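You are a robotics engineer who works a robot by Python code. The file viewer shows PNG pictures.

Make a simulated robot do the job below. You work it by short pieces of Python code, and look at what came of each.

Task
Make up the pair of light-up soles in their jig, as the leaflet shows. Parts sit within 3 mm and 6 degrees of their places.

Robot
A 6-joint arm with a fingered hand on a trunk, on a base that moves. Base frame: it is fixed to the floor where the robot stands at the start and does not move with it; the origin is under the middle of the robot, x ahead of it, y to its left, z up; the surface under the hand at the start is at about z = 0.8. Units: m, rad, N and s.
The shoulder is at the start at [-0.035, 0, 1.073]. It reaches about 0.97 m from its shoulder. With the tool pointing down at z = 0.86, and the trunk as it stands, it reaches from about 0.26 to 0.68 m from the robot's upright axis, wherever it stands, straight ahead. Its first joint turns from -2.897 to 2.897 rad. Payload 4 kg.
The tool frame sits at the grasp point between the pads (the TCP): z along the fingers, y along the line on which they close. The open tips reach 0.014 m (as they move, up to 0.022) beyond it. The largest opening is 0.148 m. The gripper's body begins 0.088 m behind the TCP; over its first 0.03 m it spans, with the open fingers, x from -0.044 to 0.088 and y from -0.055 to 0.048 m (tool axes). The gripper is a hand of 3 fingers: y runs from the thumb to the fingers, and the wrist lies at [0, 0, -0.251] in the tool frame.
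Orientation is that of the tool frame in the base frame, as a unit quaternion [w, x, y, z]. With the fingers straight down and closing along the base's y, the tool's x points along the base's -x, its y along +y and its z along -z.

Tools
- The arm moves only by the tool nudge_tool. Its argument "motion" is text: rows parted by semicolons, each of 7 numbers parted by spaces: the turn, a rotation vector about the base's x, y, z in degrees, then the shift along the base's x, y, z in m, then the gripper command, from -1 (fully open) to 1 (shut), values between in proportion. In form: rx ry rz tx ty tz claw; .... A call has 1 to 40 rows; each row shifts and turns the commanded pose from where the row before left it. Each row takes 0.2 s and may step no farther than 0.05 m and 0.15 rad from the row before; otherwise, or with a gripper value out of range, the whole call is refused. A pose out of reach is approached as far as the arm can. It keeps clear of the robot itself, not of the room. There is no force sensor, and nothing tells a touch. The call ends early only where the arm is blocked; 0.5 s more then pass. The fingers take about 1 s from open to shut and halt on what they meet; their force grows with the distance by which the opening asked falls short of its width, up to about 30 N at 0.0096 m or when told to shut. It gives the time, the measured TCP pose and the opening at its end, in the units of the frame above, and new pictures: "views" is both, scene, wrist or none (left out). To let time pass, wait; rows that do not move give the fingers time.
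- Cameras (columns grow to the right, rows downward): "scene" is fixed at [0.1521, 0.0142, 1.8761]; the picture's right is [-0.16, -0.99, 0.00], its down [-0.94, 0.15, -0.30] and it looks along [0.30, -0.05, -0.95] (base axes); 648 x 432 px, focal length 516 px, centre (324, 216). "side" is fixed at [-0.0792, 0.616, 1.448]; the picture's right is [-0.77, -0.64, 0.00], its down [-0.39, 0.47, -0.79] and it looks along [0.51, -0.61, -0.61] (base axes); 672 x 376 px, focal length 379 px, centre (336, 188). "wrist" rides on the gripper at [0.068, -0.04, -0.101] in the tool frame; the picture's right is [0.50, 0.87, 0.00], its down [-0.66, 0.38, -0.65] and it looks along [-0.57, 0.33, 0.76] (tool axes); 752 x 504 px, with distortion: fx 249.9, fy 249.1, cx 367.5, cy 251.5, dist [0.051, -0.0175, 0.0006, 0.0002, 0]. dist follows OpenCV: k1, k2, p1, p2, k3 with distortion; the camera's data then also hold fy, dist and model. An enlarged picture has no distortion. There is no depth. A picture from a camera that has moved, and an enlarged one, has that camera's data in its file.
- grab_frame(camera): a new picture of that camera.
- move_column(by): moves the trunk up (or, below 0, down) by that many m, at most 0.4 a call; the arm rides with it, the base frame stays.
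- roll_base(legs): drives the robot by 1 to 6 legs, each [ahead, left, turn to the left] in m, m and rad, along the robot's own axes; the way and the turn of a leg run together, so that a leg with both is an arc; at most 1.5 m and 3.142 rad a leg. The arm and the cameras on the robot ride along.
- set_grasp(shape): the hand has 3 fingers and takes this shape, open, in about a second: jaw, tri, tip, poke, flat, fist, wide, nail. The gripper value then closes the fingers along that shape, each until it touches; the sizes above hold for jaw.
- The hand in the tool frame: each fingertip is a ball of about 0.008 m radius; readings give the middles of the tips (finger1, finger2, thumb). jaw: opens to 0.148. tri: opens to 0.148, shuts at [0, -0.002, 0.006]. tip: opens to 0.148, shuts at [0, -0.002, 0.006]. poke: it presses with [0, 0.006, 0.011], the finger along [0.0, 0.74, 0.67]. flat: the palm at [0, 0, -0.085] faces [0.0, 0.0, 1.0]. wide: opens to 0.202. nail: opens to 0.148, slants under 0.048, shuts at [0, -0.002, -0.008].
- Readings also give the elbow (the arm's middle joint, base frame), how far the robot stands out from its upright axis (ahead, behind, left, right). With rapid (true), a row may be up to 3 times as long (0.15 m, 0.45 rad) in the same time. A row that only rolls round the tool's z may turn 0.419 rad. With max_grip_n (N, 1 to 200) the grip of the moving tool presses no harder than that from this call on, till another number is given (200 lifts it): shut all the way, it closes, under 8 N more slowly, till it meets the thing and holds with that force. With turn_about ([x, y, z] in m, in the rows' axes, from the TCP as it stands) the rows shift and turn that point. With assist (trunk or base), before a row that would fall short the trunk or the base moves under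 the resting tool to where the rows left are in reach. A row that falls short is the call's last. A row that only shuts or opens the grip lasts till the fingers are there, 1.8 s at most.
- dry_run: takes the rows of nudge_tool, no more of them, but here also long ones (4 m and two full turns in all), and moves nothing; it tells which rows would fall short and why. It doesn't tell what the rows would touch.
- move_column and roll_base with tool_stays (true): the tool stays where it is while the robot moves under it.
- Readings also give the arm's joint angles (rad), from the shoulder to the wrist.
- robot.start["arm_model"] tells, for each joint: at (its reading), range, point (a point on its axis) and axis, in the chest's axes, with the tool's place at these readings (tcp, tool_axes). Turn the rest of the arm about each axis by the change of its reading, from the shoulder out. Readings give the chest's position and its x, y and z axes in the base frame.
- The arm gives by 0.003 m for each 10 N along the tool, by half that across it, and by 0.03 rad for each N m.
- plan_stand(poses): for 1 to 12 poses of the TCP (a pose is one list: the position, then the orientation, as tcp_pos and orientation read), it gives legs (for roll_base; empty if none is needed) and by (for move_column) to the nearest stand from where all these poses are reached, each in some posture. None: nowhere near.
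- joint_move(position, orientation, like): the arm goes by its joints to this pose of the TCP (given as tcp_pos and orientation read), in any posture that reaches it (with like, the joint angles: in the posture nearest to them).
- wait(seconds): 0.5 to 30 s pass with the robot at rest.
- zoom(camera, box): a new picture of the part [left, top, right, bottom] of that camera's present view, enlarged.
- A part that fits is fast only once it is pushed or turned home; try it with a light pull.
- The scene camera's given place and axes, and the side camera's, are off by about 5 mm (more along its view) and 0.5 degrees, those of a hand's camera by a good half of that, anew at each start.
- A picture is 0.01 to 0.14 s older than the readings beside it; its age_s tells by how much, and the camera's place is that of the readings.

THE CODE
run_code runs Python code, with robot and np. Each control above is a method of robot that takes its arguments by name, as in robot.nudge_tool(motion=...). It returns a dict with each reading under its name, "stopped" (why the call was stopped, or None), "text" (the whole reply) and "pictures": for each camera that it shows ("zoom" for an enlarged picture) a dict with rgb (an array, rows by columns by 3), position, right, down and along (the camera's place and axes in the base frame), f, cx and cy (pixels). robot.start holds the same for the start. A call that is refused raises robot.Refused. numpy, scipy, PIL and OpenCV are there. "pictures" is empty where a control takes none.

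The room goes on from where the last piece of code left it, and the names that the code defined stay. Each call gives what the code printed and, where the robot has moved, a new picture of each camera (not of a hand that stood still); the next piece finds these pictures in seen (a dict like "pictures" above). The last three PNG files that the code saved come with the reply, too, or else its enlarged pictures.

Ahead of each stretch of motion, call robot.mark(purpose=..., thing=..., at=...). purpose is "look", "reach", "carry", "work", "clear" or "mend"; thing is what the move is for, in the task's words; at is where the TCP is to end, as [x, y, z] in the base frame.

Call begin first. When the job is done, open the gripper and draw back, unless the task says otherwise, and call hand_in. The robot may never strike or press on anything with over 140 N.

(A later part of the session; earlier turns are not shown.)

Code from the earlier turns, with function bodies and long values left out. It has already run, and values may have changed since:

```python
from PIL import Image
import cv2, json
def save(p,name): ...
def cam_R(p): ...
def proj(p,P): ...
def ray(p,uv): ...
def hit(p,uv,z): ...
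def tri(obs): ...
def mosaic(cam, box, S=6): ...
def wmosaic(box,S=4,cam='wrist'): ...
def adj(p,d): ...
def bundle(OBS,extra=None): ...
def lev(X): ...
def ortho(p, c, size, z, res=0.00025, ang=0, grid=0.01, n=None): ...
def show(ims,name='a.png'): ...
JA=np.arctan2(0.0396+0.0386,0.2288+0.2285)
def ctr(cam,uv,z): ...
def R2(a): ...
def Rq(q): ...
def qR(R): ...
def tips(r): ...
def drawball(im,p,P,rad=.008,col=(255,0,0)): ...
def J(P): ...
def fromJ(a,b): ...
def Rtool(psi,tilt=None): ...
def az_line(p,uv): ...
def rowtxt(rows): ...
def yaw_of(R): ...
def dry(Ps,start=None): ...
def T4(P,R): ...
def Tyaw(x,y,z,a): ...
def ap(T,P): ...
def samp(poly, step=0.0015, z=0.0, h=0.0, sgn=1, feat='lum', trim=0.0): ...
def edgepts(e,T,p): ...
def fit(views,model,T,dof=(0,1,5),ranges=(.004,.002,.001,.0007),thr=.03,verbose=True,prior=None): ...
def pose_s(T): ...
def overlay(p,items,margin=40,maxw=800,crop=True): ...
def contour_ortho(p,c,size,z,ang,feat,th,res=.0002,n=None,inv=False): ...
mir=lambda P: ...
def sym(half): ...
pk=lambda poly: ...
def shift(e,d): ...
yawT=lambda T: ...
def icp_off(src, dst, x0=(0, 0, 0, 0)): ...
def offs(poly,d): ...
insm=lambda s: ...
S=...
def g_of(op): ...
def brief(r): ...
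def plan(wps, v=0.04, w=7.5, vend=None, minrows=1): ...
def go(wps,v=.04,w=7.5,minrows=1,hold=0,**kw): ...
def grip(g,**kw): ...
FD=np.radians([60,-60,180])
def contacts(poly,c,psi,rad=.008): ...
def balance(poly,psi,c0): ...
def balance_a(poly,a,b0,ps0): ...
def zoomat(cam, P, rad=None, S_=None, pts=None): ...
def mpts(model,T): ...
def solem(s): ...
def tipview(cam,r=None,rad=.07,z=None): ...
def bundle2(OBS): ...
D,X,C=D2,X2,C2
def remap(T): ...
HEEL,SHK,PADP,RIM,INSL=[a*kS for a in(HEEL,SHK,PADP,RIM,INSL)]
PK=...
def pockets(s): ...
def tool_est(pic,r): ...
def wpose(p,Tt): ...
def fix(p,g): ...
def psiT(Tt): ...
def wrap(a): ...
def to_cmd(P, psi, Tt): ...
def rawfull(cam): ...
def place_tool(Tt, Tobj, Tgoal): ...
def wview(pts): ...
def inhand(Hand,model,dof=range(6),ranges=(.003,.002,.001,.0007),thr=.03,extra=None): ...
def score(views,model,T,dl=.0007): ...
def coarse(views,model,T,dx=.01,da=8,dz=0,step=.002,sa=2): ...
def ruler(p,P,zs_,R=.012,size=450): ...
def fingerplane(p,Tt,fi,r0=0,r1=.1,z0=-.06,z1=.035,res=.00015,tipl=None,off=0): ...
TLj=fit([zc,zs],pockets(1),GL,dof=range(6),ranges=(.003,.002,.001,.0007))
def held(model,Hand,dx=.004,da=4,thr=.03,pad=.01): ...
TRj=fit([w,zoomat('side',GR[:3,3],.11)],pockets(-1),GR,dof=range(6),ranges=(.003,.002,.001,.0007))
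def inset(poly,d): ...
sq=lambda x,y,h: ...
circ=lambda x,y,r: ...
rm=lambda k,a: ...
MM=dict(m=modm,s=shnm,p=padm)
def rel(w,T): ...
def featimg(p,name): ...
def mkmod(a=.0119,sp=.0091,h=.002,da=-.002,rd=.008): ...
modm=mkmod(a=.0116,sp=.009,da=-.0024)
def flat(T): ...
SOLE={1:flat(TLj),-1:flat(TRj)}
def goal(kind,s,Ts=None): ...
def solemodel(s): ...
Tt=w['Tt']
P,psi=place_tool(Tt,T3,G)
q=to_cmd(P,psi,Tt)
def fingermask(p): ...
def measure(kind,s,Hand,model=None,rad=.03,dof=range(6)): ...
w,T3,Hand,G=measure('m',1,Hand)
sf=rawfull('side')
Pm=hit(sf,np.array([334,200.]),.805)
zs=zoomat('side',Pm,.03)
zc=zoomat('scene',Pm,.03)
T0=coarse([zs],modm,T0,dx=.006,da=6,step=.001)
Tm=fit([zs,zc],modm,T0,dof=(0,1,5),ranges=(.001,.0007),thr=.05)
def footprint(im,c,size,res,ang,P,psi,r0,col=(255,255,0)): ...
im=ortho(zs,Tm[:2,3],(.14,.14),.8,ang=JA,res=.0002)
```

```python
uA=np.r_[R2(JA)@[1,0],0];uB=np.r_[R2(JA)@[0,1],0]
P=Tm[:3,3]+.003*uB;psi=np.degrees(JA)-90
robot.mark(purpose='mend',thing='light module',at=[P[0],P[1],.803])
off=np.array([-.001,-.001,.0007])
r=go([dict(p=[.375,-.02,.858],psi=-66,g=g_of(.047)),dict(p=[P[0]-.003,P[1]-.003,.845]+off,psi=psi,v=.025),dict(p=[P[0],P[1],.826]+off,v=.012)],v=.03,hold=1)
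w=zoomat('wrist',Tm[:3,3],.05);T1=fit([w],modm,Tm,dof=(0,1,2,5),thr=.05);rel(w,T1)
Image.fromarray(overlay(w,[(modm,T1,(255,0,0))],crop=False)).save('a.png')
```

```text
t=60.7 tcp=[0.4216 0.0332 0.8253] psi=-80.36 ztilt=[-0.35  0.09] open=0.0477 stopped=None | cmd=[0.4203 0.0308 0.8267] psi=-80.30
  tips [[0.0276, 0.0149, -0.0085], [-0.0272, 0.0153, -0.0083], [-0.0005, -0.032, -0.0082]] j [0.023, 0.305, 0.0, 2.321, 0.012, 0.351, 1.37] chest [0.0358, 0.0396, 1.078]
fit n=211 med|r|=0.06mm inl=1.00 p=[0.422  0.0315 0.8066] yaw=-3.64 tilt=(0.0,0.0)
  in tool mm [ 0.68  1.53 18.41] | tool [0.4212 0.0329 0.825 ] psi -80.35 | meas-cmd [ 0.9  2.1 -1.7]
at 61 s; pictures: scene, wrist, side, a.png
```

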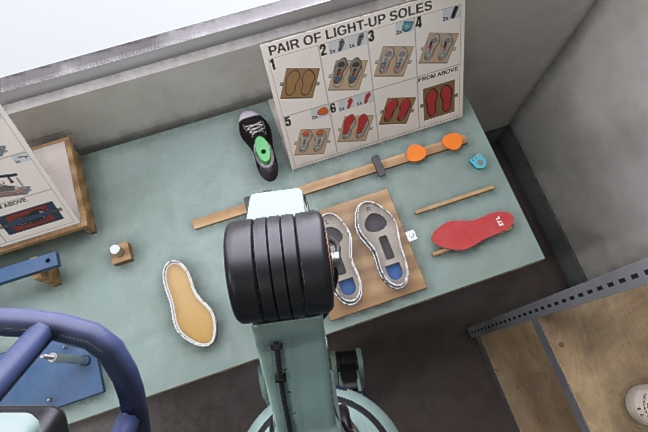

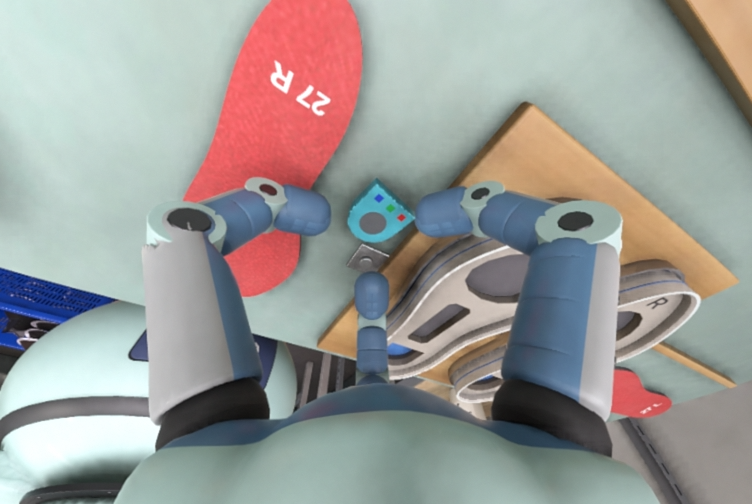

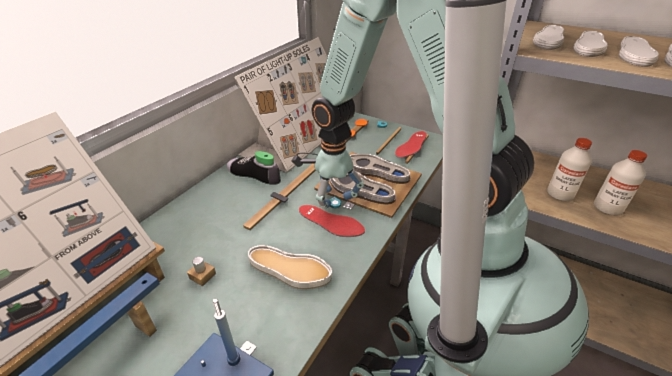

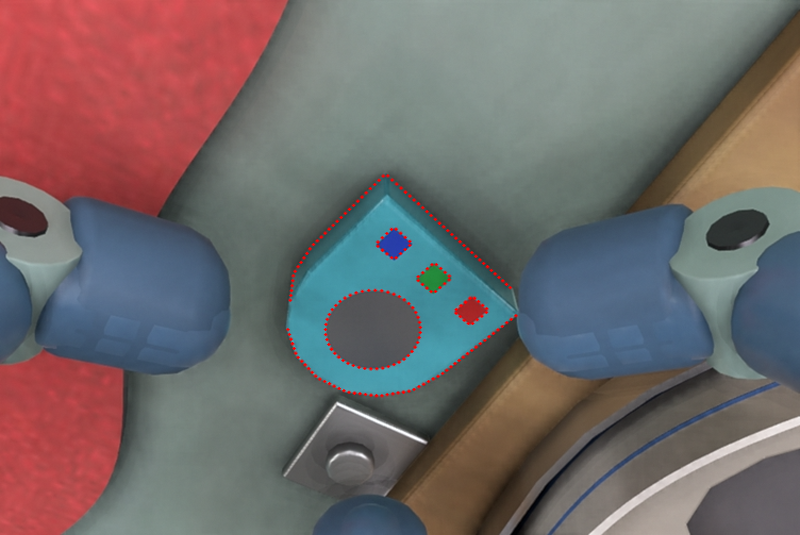

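```python
d=.0022*uA+.0015*uB
r=go([dict(d=d+[0,0,-.011],g=g_of(.044),v=.007),dict(d=[0,0,-.0105],v=.004)],hold=1)
w=zoomat('wrist',Tm[:3,3],.04);T2=fit([w],modm,T1,dof=(0,1,2,5),thr=.05);Hand=rel(w,T2)
show([overlay(w,[(modm,T2,(255,0,0))],crop=False),cv2.resize(zoomat('side',T2[:3,3],.03)['rgb'][60:320,170:500],None,fx=2,fy=2,interpolation=cv2.INTER_CUBIC)],'b.png')
```

```text
t=62.4 tcp=[0.4243 0.0338 0.8042] psi=-80.24 ztilt=[-0.35  0.08] open=0.0463 stopped=None | cmd=[0.4222 0.0326 0.8052] psi=-80.30
  tips [[0.0253, 0.015, -0.008], [-0.0263, 0.0145, -0.0076], [0.0001, -0.0302, -0.0082]] j [0.017, 0.367, 0.0, 2.314, 0.01, 0.295, 1.375] chest [0.0356, 0.0396, 1.078]
fit n=211 med|r|=0.06mm inl=1.00 p=[0.4232 0.0302 0.8066] yaw=-3.66 tilt=(0.0,0.0)
  in tool mm [-1.61  2.96 -2.58] | tool [0.4243 0.0334 0.804 ] psi -80.29 | meas-cmd [ 2.   0.8 -1.2]
at 62 s; pictures: scene, wrist, side, b.png
```

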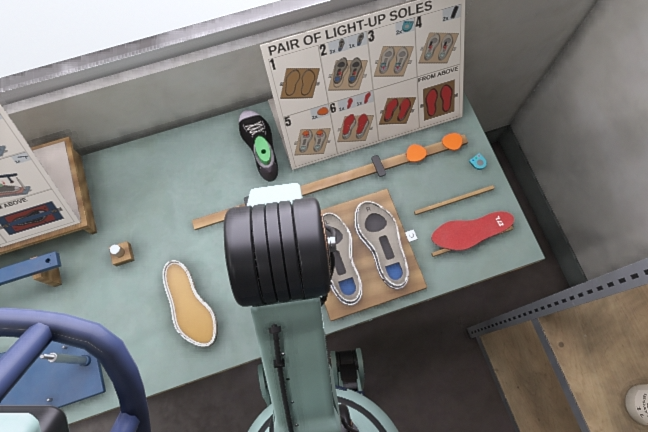

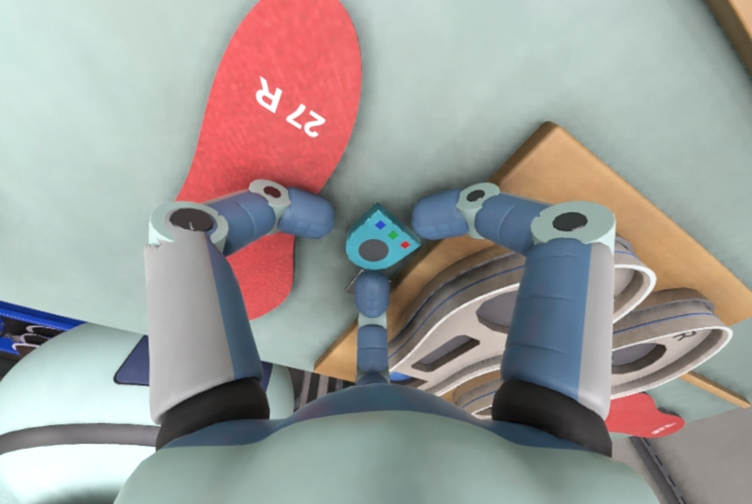

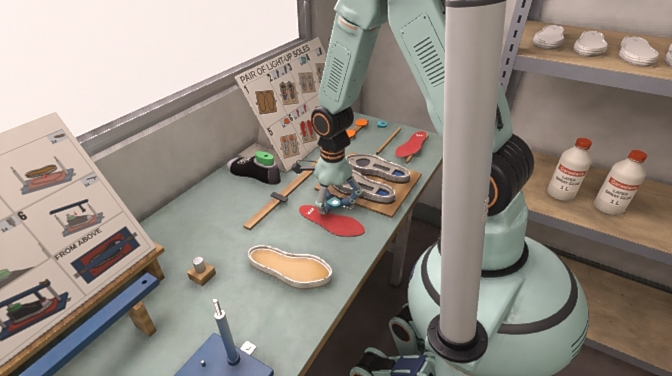

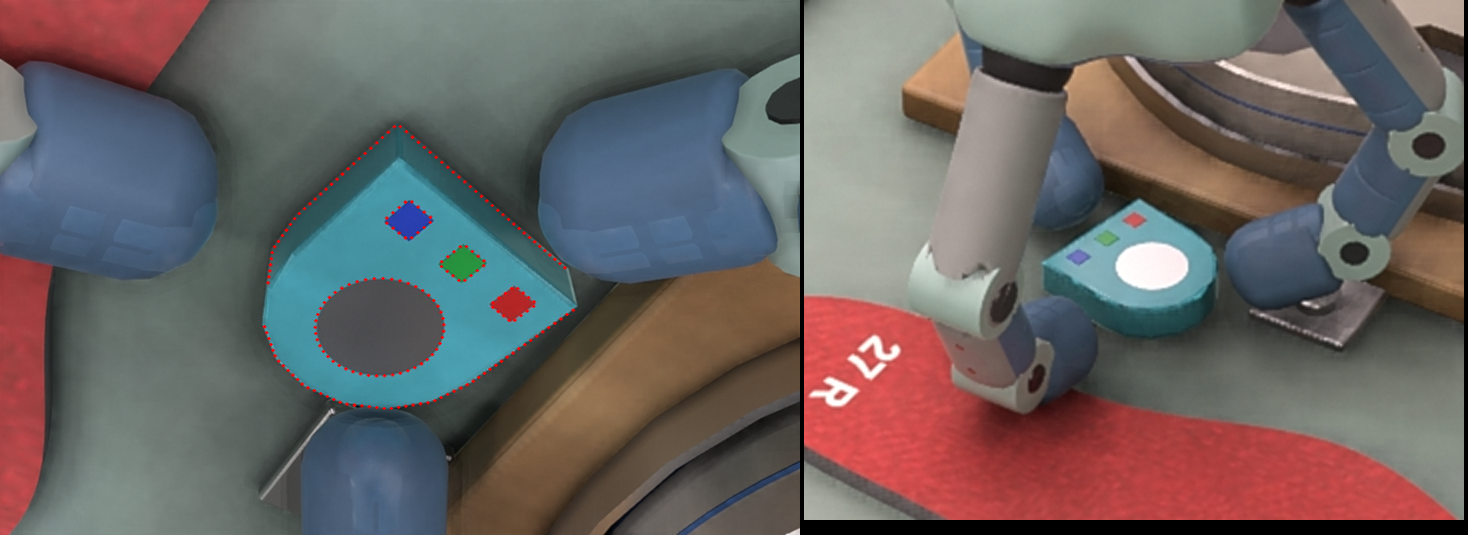

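```python
r=go([dict(d=[0,0,-.003])],v=.0015,hold=1)
w=zoomat('wrist',Tm[:3,3],.04);T2=fit([w],modm,T2,dof=(0,1,2,5),thr=.05);Hand=rel(w,T2)
show([overlay(w,[(modm,T2,(255,0,0))],crop=False),cv2.resize(zoomat('side',T2[:3,3],.03)['rgb'][60:320,170:500],None,fx=2,fy=2,interpolation=cv2.INTER_CUBIC)],'c.png')
```

```text
t=63.3 tcp=[0.4225 0.0358 0.8027] psi=-80.24 ztilt=[-0.36  0.2 ] open=0.0429 stopped=None | cmd=[0.4222 0.0326 0.8022] psi=-80.30
  tips [[0.0253, 0.015, -0.008], [-0.0263, 0.0145, -0.0076], [0.0003, -0.0298, -0.0077]] j [0.017, 0.372, 0.0, 2.314, 0.019, 0.291, 1.367] chest [0.0355, 0.0396, 1.0781]
fit n=211 med|r|=0.06mm inl=1.00 p=[0.4216 0.0311 0.8068] yaw=-3.56 tilt=(0.0,0.0)
  in tool mm [-1.41  3.08 -4.59] | tool [0.4224 0.0344 0.8022] psi -80.28 | meas-cmd [ 0.2  1.7 -0. ]
at 63 s; pictures: scene, wrist, side, c.png
```

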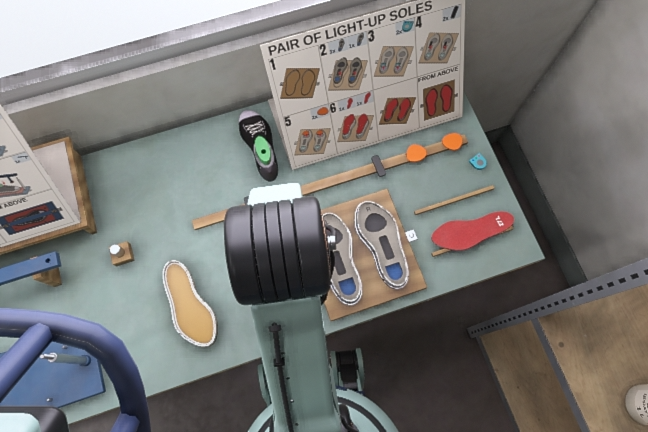

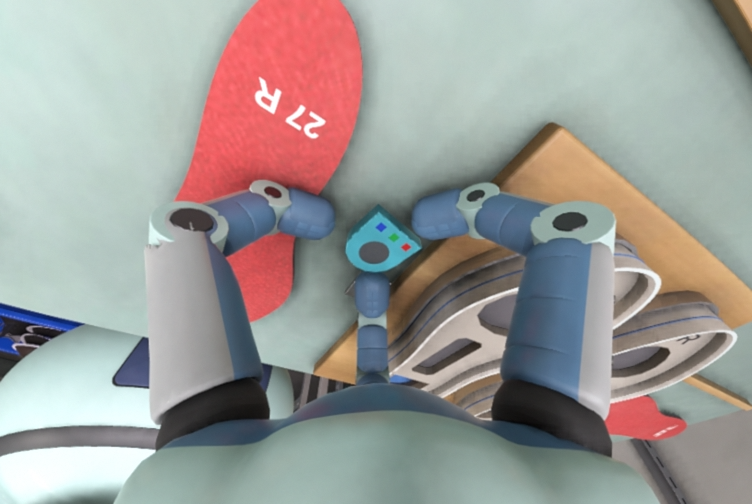

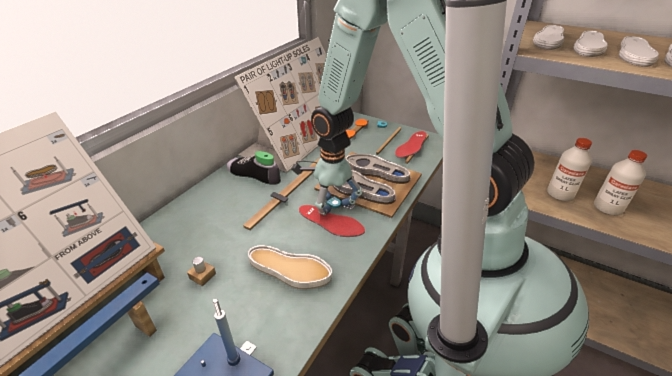

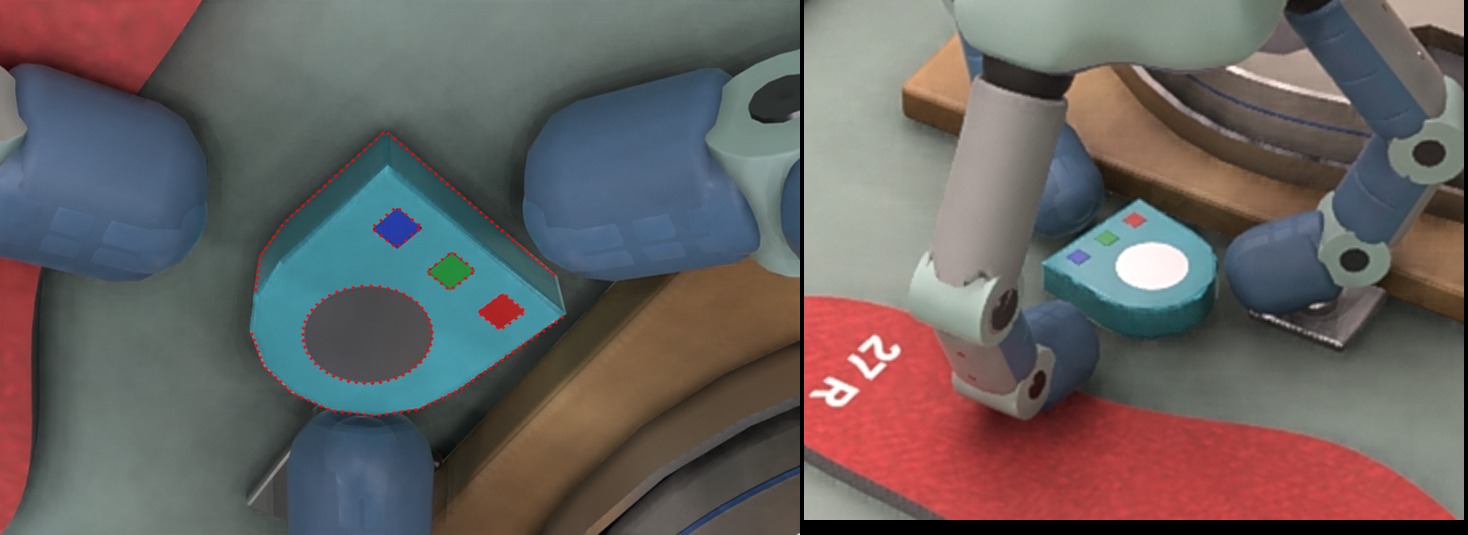

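```python
r=grip(1,max_grip_n=5)
w,T3,Hand=held(modm,Hand,dx=.004,da=6,thr=.05,pad=.02);rel(w,T3);i1=overlay(w,[(modm,T3,(255,0,0))],crop=False)
robot.mark(purpose='carry',thing='light module',at=[.335,-.069,.834])
r=go([dict(d=[0,0,.042])],v=.008)
w,T3,Hand=held(modm,Hand,dx=.002,da=4,thr=.05,pad=.02);rel(w,T3)
show([i1,overlay(w,[(modm,T3,(255,0,0))],crop=False),cv2.resize(zoomat('side',T3[:3,3],.03)['rgb'][60:320,170:500],None,fx=2,fy=2,interpolation=cv2.INTER_CUBIC)],'a.png')
```

```text
t=64.7 tcp=[0.422  0.0341 0.8001] psi=-80.24 ztilt=[-0.35  0.08] open=0.0310 stopped=None | cmd=[0.4222 0.0326 0.8022] psi=-80.30
  tips [[0.0207, 0.0124, -0.0089], [-0.0208, 0.012, -0.0092], [0.0002, -0.0198, -0.0087]] j [0.016, 0.375, 0.0, 2.314, 0.01, 0.288, 1.377] chest [0.0356, 0.0396, 1.078]
fit n=185 med|r|=0.06mm inl=1.00 p=[0.4236 0.0318 0.8058] yaw=-4.07 tilt=(-0.0,-0.4)
  moved in hand mm [1.7 1.6 0.9] deg [ 0.6  0.1 -0.5]
  in tool mm [ 0.62  1.94 -5.51] | tool [0.4227 0.0336 0.8003] psi -80.28 | meas-cmd [ 0.4  1.  -1.9]
t=66.6 tcp=[0.4228 0.0335 0.8429] psi=-80.24 ztilt=[-0.24  0.09] open=0.0302 stopped=None | cmd=[0.4222 0.0326 0.8442] psi=-80.30
  tips [[0.0205, 0.0111, -0.008], [-0.0214, 0.0115, -0.0089], [0.0002, -0.0198, -0.0087]] j [0.017, 0.26, 0.0, 2.316, 0.009, 0.4, 1.377] chest [0.0356, 0.0396, 1.078]
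fit n=183 med|r|=0.07mm inl=0.98 p=[0.4235 0.0321 0.8483] yaw=-4.60 tilt=(-0.8,-2.1)
  moved in hand mm [-0.5  0.7  0.3] deg [ 1.7 -0.6 -0.5]
  in tool mm [ 0.33  1.12 -5.78] | tool [0.423  0.0332 0.8425] psi -80.29 | meas-cmd [ 0.7  0.5 -1.7]
at 67 s; pictures: scene, wrist, side
```

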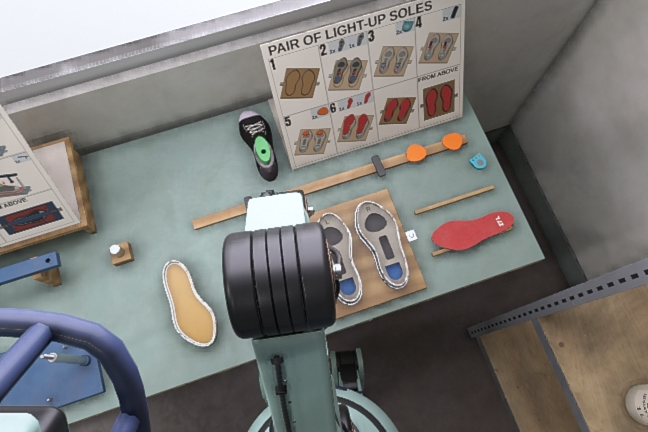

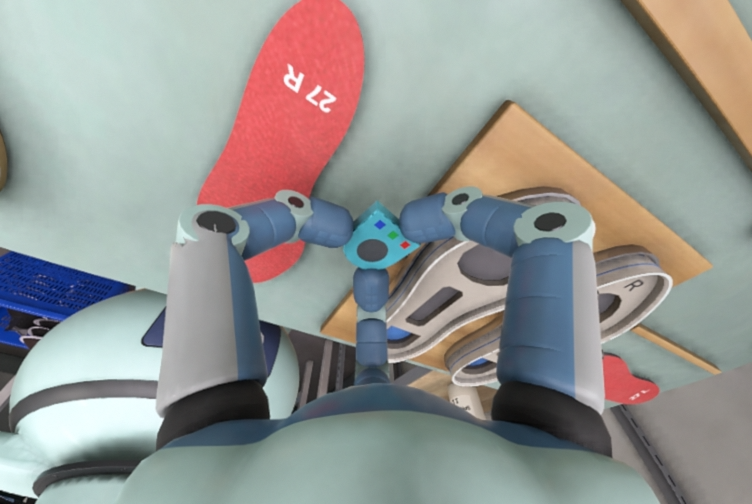

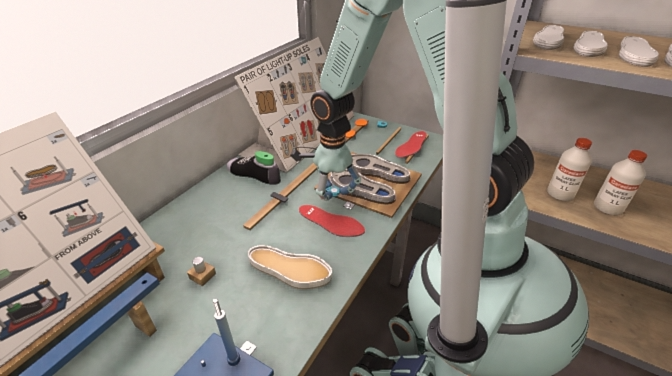

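View /workdir/runs/start0/a.png

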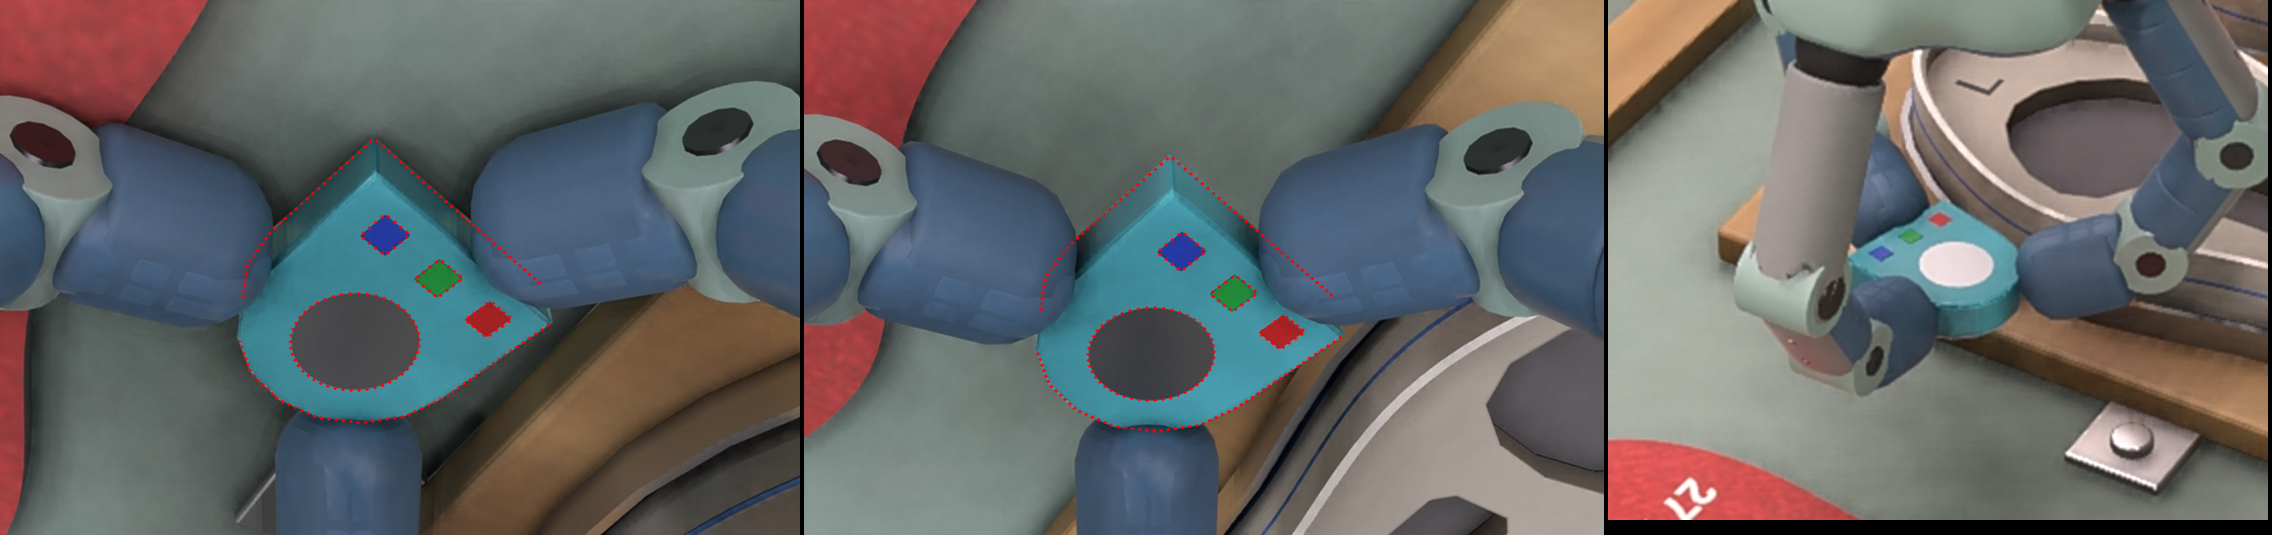

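```python
G=goal('m',1);Tt=w['Tt'];P,psi=place_tool(Tt,T3,G);P[2]=.841;q=to_cmd(P,psi,Tt);print(P,psi)
robot.mark(purpose='carry',thing='light module',at=[P[0],P[1],.834])
r=go([dict(p=(S['p']+q['p'])/2+[0,0,.006]),q],v=.02,hold=1)
w,T3,Hand,G=measure('m',1,Hand)
```

```text
[ 0.3338 -0.0679  0.841 ] -66.0495080853415
t=68.8 tcp=[ 0.3344 -0.0677  0.8416] psi=-65.99 ztilt=[0.2  0.16] open=0.0296 stopped=None | cmd=[ 0.3331 -0.0684  0.8427] psi=-66.05
  tips [[0.0205, 0.0111, -0.008], [-0.0214, 0.0115, -0.0089], [0.0002, -0.0198, -0.0087]] j [0.393, 0.176, 0.0, 2.534, 0.248, 0.281, 0.525] chest [0.0357, 0.0397, 1.078]
fit n=179 med|r|=0.03mm inl=0.99 p=[ 0.3344 -0.0692  0.8464] yaw=9.69 tilt=(-0.5,-1.4)
  in tool mm [-0.05  1.12 -5.08] | tool [ 0.334  -0.0682  0.8413] psi -65.95 | meas-cmd [ 0.9  0.2 -1.4]
fit n=193 med|r|=0.07mm inl=0.97 p=[ 0.4003 -0.0579  0.8222] yaw=9.38 tilt=(0.0,0.0)
  part in pocket frame mm [-1.21 -0.44 24.21] yaw 0.31 tilt [-0.7 -1.3]
at 69 s; pictures: scene, wrist, side, a.png
```

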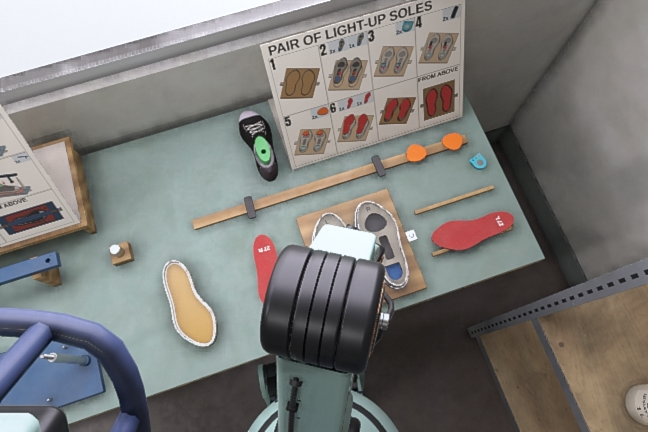

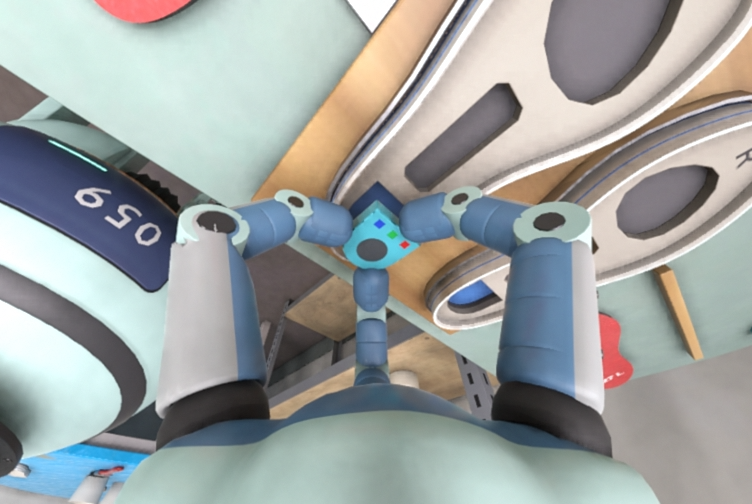

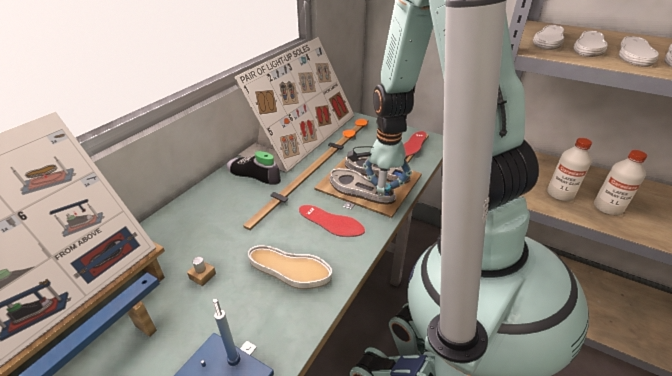

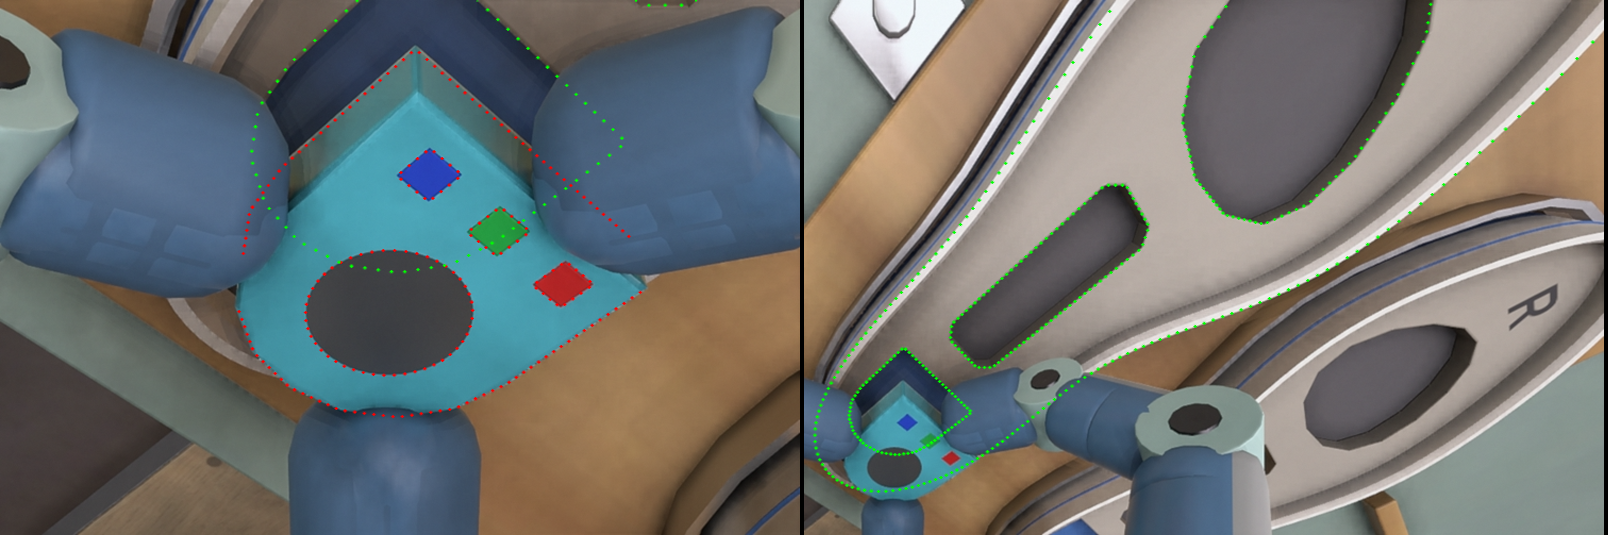

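```python
def movecam(p,M):
    q=dict(p);q['position']=ap(M,p['position']);q['right'],q['down'],q['along']=cam_R(p)@M[:3,:3].T
    if 'Tt' in p:q['Tt']=M@p['Tt']
    return q
def tie(s,cams=('wrist','side')):
    # corrections that put each camera in the frame where the sole is at SOLE[s]
    out={};sm=solemodel(s)
    for c in cams:
        z=zoomat(c,None,pts=mpts(sm,SOLE[s]))
        Ts=fit([z],pockets(s) if c=='wrist' else sm,SOLE[s],dof=(0,1,2,5) if c=='wrist' else (0,1,5),ranges=(.003,.0015,.001,.0007),verbose=False)
        print('  sole by',c,pose_s(Ts));out[c]=(SOLE[s]@np.linalg.inv(Ts),z,Ts)
    return out
def measure(kind,s,Hand,model=None,rad=.03,dof=range(6),cams=('wrist','side'),dx=.002,da=2,T0=None,ranges=(.001,.0007,.0005)):
    model=model or MM[kind];t=tie(s,cams);Tt=t['wrist'][1]['Tt']
    T0=t['wrist'][0]@Tt@Hand if T0 is None else T0
    V={c:movecam(zoomat(c,T0[:3,3],rad),t[c][0]) for c in cams};w=V['wrist'];G=goal(kind,s)
    T=coarse([w],model,T0,dx=dx,da=da,step=.001) if dx else T0
    def rep(nm,T):
        E=np.linalg.inv(G)@T;print('  %s: part in pocket frame mm'%nm,np.round(E[:3,3]*1000,2),'yaw %.2f'%np.degrees(yawT(E)),'tilt',np.round(np.degrees(E[:2,2]),1))
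    T=fit([w],model,T,dof=dof,ranges=ranges,thr=.05);rep('wrist',T)
    if len(cams)>1: T=fit(list(V.values()),model,T,dof=dof,ranges=(.0015,.001,.0007,.0005),thr=.05);rep('joint',T)
    H=rel(w,T)
    show([overlay(V[c],[(model,T,(255,0,0)),(model[:1],T,(255,0,0)),([e for e in pockets(s)][{'m':0,'s':1,'p':2}.get(kind,0):][:1],SOLE[s],(0,255,0))],crop=(c!='wrist'),margin=50,maxw=700) for c in cams],'m.png')
    return w,T,H,G
w,T3,Hand,G=measure('m',1,Hand)
```

```text
sole by wrist p=[ 0.4003 -0.0579  0.8222] yaw=9.38 tilt=(0.0,0.0)
  sole by side p=[ 0.3994 -0.0578  0.8212] yaw=9.47 tilt=(0.0,0.0)
fit n=179 med|r|=0.03mm inl=0.99 p=[ 0.3335 -0.0694  0.8454] yaw=9.96 tilt=(-0.5,-1.4)
  wrist: part in pocket frame mm [-1.2  -0.45 24.18] yaw 0.32 tilt [-0.7 -1.2]
fit n=254 med|r|=0.08mm inl=0.94 p=[ 0.3332 -0.0698  0.8447] yaw=9.79 tilt=(-0.5,-0.8)
  joint: part in pocket frame mm [-1.56 -0.81 23.47] yaw 0.15 tilt [-0.6 -0.7]
  in tool mm [-0.49  1.4  -4.34] | tool [ 0.3331 -0.0684  0.8403] psi -65.68 | meas-cmd [ 0.   0.  -2.4]
at 69 s; pictures: m.png
```

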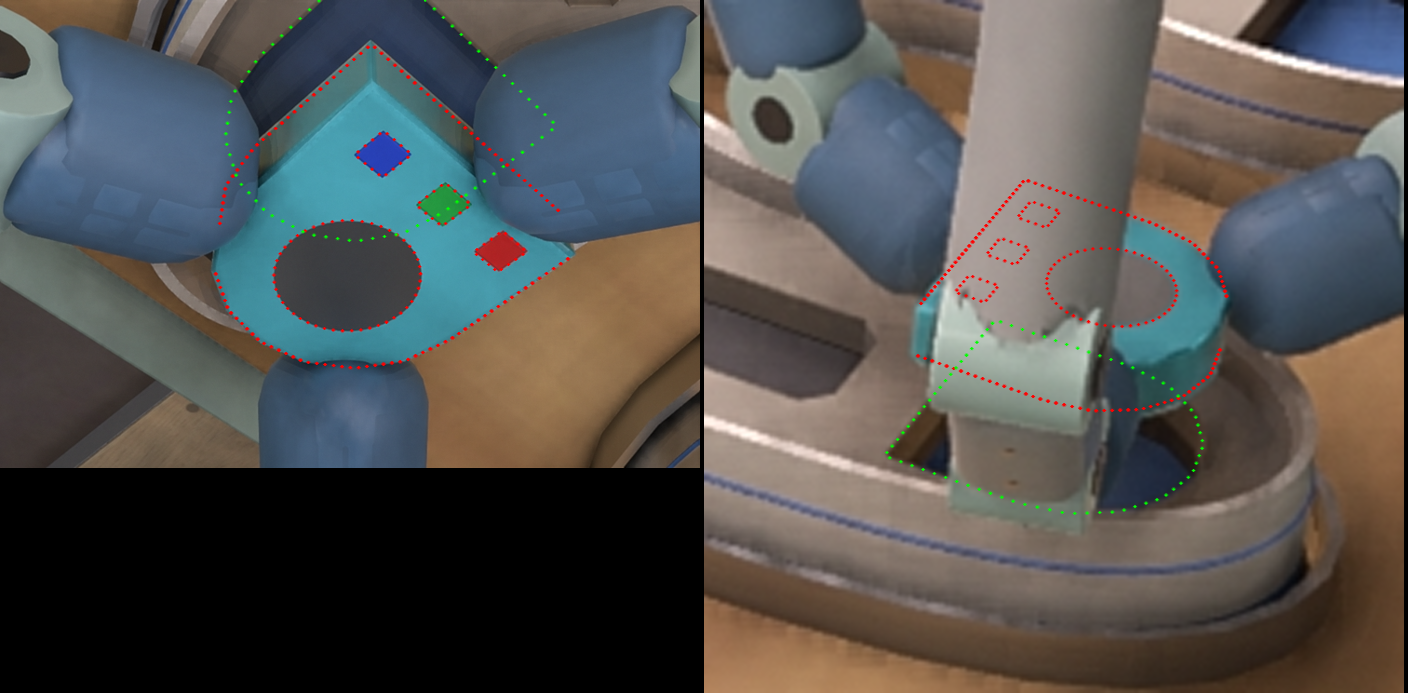

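```python
def corr(T,G,w,dz,bias=(0,0)):
    G2=G@Tyaw(bias[0],bias[1],0,0)
    P,psi=place_tool(w['Tt'],T,G2);P[2]=w['Tt'][2,3]+dz;return to_cmd(P,psi,w['Tt'])
r=go([corr(T3,G,w,-.0065)],v=.003,hold=1)
w,T3,Hand,G=measure('m',1,Hand)
```

```text
t=69.7 tcp=[ 0.3354 -0.068   0.8361] psi=-66.10 ztilt=[0.2  0.16] open=0.0296 stopped=None | cmd=[ 0.3345 -0.0673  0.8362] psi=-66.20
  tips [[0.0205, 0.0111, -0.008], [-0.0214, 0.0115, -0.0089], [0.0002, -0.0198, -0.0087]] j [0.386, 0.197, 0.0, 2.531, 0.258, 0.262, 0.522] chest [0.0357, 0.0396, 1.078]
  sole by wrist p=[ 0.4004 -0.0584  0.8226] yaw=9.39 tilt=(0.0,0.0)
  sole by side p=[ 0.3994 -0.0577  0.8212] yaw=9.30 tilt=(0.0,0.0)
fit n=179 med|r|=0.04mm inl=0.99 p=[ 0.3345 -0.0688  0.8395] yaw=9.85 tilt=(-0.5,-1.4)
  wrist: part in pocket frame mm [-0.09 -0.06 18.28] yaw 0.21 tilt [-0.7 -1.3]
fit n=255 med|r|=0.08mm inl=0.94 p=[ 0.3343 -0.0692  0.839 ] yaw=9.80 tilt=(-0.1,-0.7)
  joint: part in pocket frame mm [-0.38 -0.38 17.76] yaw 0.16 tilt [-0.3 -0.7]
  in tool mm [-0.37  1.34 -4.6 ] | tool [ 0.3341 -0.0678  0.8344] psi -65.80 | meas-cmd [-0.4 -0.5 -1.8]
at 70 s; pictures: scene, wrist, side, m.png
```

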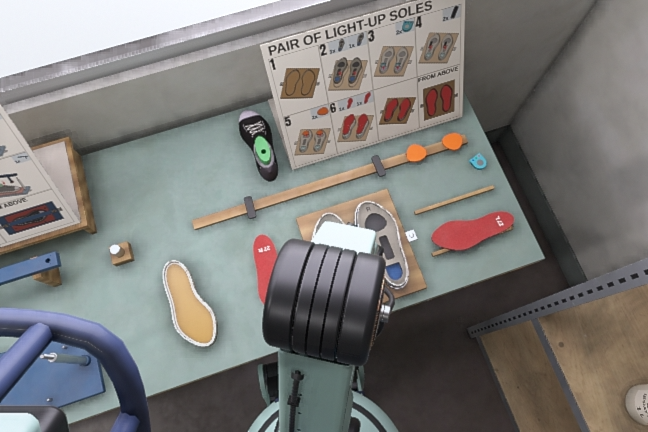

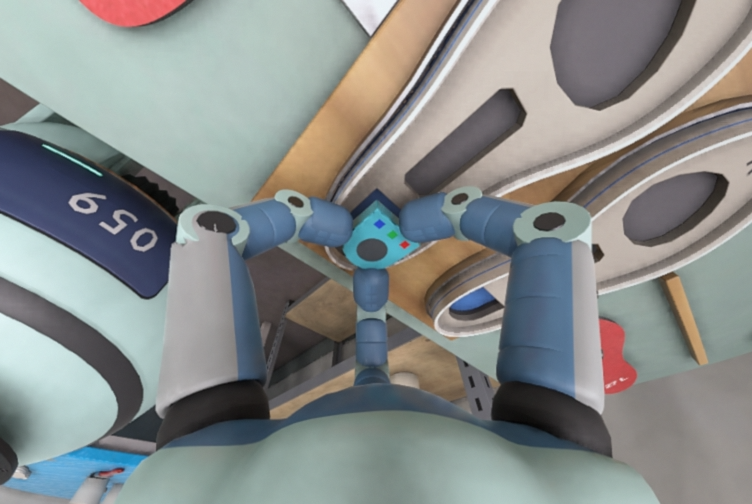

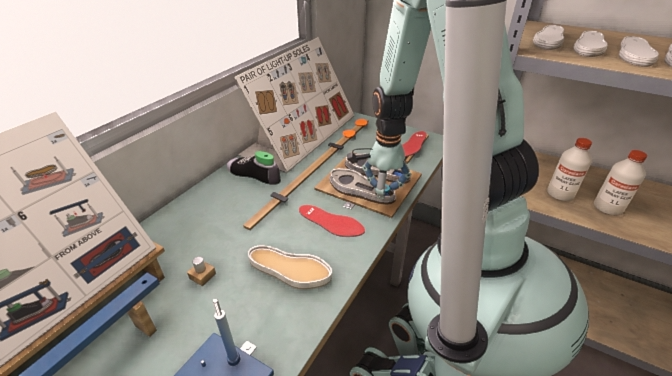

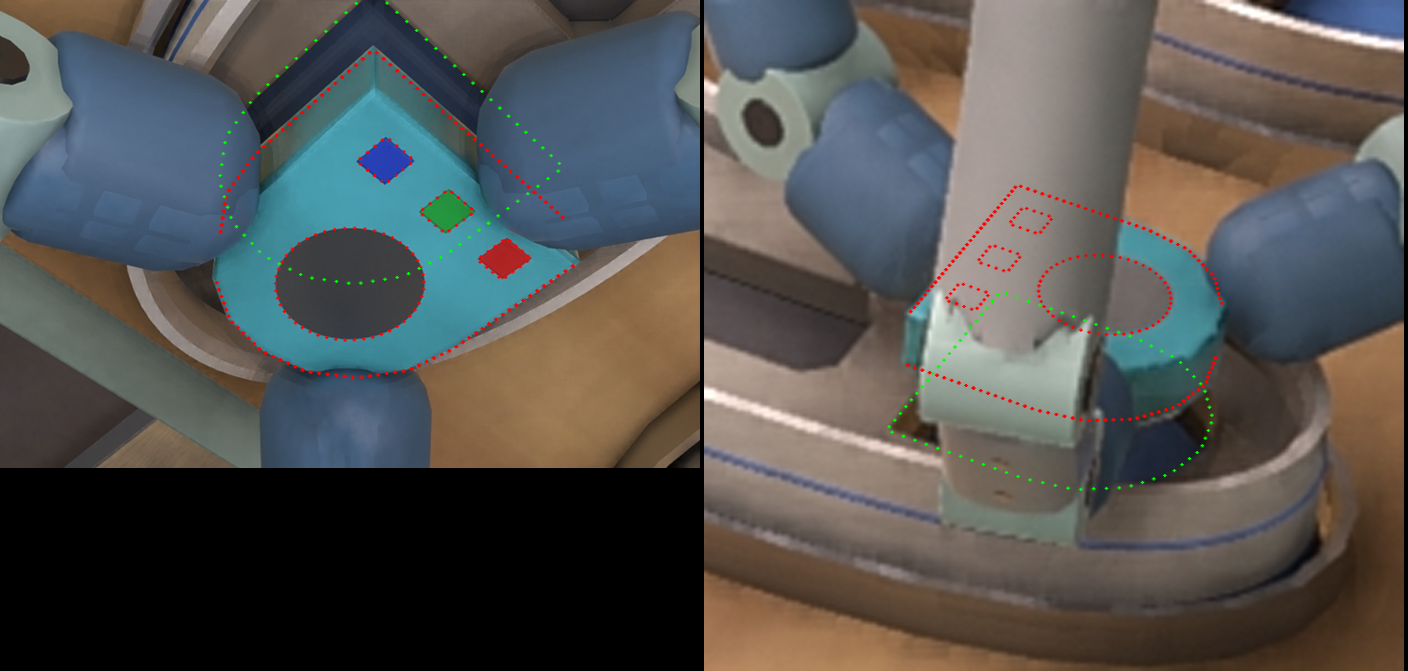

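```python
r=go([corr(T3,G,w,-.0018,bias=(-.0001,-.0001))],hold=1)
w,T3,Hand,G=measure('m',1,Hand,dx=0)
E=np.linalg.inv(G)@T3
if np.abs(E[:2,3]).max()<.00045:
    robot.mark(purpose='clear',thing='light module',at=list(S['p']+[0,0,.03]))
    r=grip(g_of(.038))
    w=zoomat('wrist',G[:3,3],.035);zs=zoomat('side',G[:3,3],.03)
    show([w['rgb'],cv2.resize(zs['rgb'][60:320,170:500],None,fx=2,fy=2,interpolation=cv2.INTER_CUBIC)],'n.png')
```

```text
t=70.2 tcp=[ 0.3368 -0.0668  0.8331] psi=-66.10 ztilt=[0.2  0.16] open=0.0296 stopped=None | cmd=[ 0.3347 -0.067   0.8344] psi=-66.36
  tips [[0.0205, 0.0111, -0.008], [-0.0214, 0.0115, -0.0089], [0.0002, -0.0198, -0.0087]] j [0.384, 0.206, 0.0, 2.529, 0.264, 0.257, 0.518] chest [0.0358, 0.0396, 1.078]
  sole by wrist p=[ 0.4003 -0.0579  0.8219] yaw=9.41 tilt=(0.0,0.0)
  sole by side p=[ 0.3994 -0.0575  0.8212] yaw=9.01 tilt=(0.0,0.0)
fit n=179 med|r|=0.04mm inl=0.99 p=[ 0.3357 -0.0689  0.8375] yaw=9.83 tilt=(-0.5,-1.3)
  wrist: part in pocket frame mm [ 1.09 -0.29 16.31] yaw 0.19 tilt [-0.7 -1.2]
fit n=254 med|r|=0.07mm inl=0.86 p=[ 0.3356 -0.0691  0.8372] yaw=9.83 tilt=(-0.3,-0.8)
  joint: part in pocket frame mm [ 0.93 -0.47 16.05] yaw 0.19 tilt [-0.4 -0.8]
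  in tool mm [-0.21  1.24 -4.86] | tool [ 0.3353 -0.0679  0.8324] psi -65.84 | meas-cmd [ 0.6 -0.9 -2. ]
at 70 s; pictures: scene, wrist, side, m.png
```

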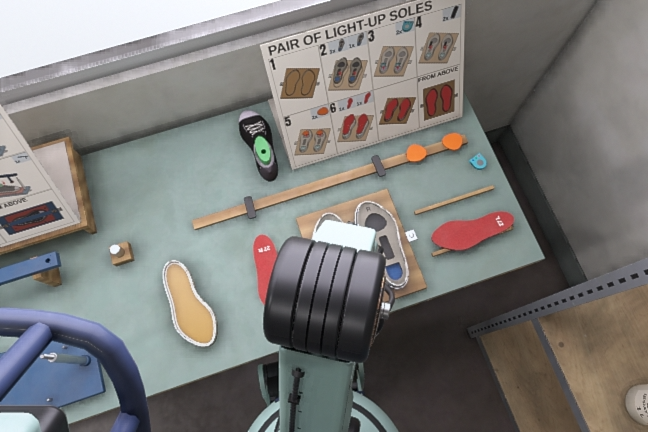

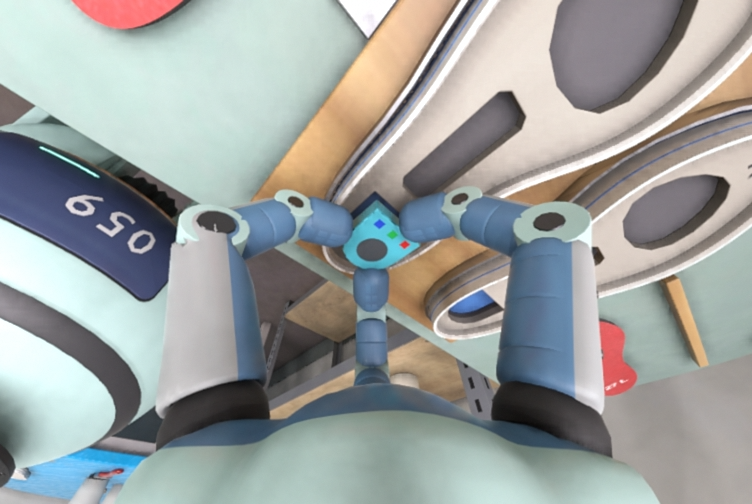

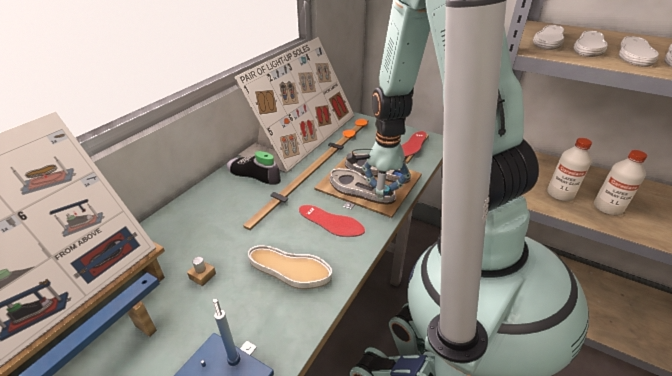

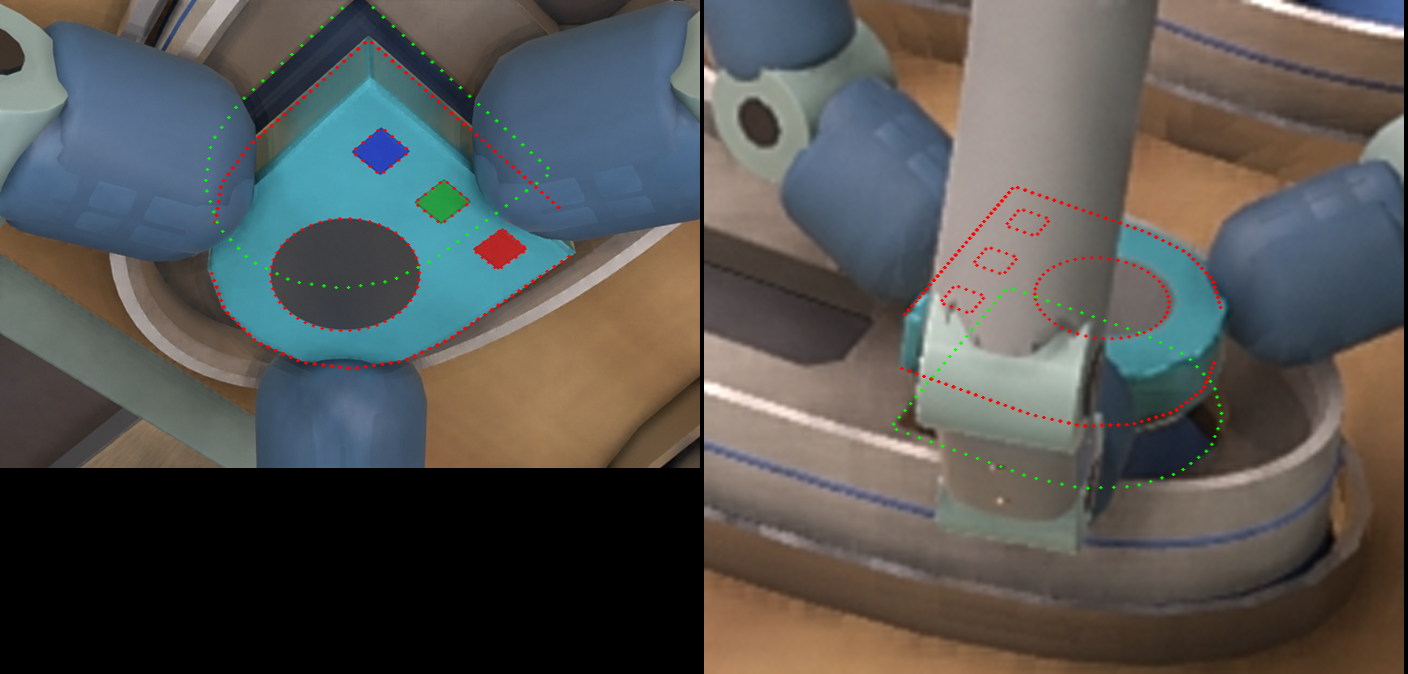

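```python
def tie(s,cams=('wrist','side')):
    out={};sm=solemodel(s)
    for c in cams:
        if c!='wrist': out[c]=(np.eye(4),None,None);continue
        z=zoomat(c,None,pts=mpts(sm,SOLE[s]))
        Ts=fit([z],pockets(s),SOLE[s],dof=(0,1,2,5),ranges=(.003,.0015,.001,.0007),verbose=False)
        print('  sole by',c,pose_s(Ts));out[c]=(SOLE[s]@np.linalg.inv(Ts),z,Ts)
    return out
r=go([corr(T3,G,w,0,bias=(0,-.0001))],hold=1)
w,T3,Hand,G=measure('m',1,Hand,dx=0)
```

```text
t=70.8 tcp=[ 0.3347 -0.0664  0.8331] psi=-66.57 ztilt=[0.11 0.02] open=0.0296 stopped=None | cmd=[ 0.3337 -0.0668  0.8344] psi=-66.55
  tips [[0.0205, 0.0111, -0.008], [-0.0214, 0.0115, -0.0089], [0.0002, -0.0198, -0.0087]] j [0.384, 0.204, 0.0, 2.534, 0.267, 0.253, 0.524] chest [0.0356, 0.0396, 1.078]
  sole by wrist p=[ 0.4005 -0.058   0.8222] yaw=9.39 tilt=(0.0,0.0)
fit n=179 med|r|=0.04mm inl=0.99 p=[ 0.3342 -0.0679  0.8374] yaw=9.40 tilt=(-0.6,-1.2)
  wrist: part in pocket frame mm [-0.27  0.97 16.2 ] yaw -0.24 tilt [-0.8 -1.1]
fit n=255 med|r|=0.09mm inl=0.96 p=[ 0.3339 -0.0682  0.8368] yaw=9.15 tilt=(-0.6,-1.1)
  joint: part in pocket frame mm [-0.57  0.68 15.57] yaw -0.49 tilt [-0.8 -0.9]
  in tool mm [-0.35  1.31 -4.52] | tool [ 0.3338 -0.0669  0.8323] psi -66.32 | meas-cmd [ 0.  -0.1 -2.2]
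at 71 s; pictures: scene, wrist, side, m.png
```

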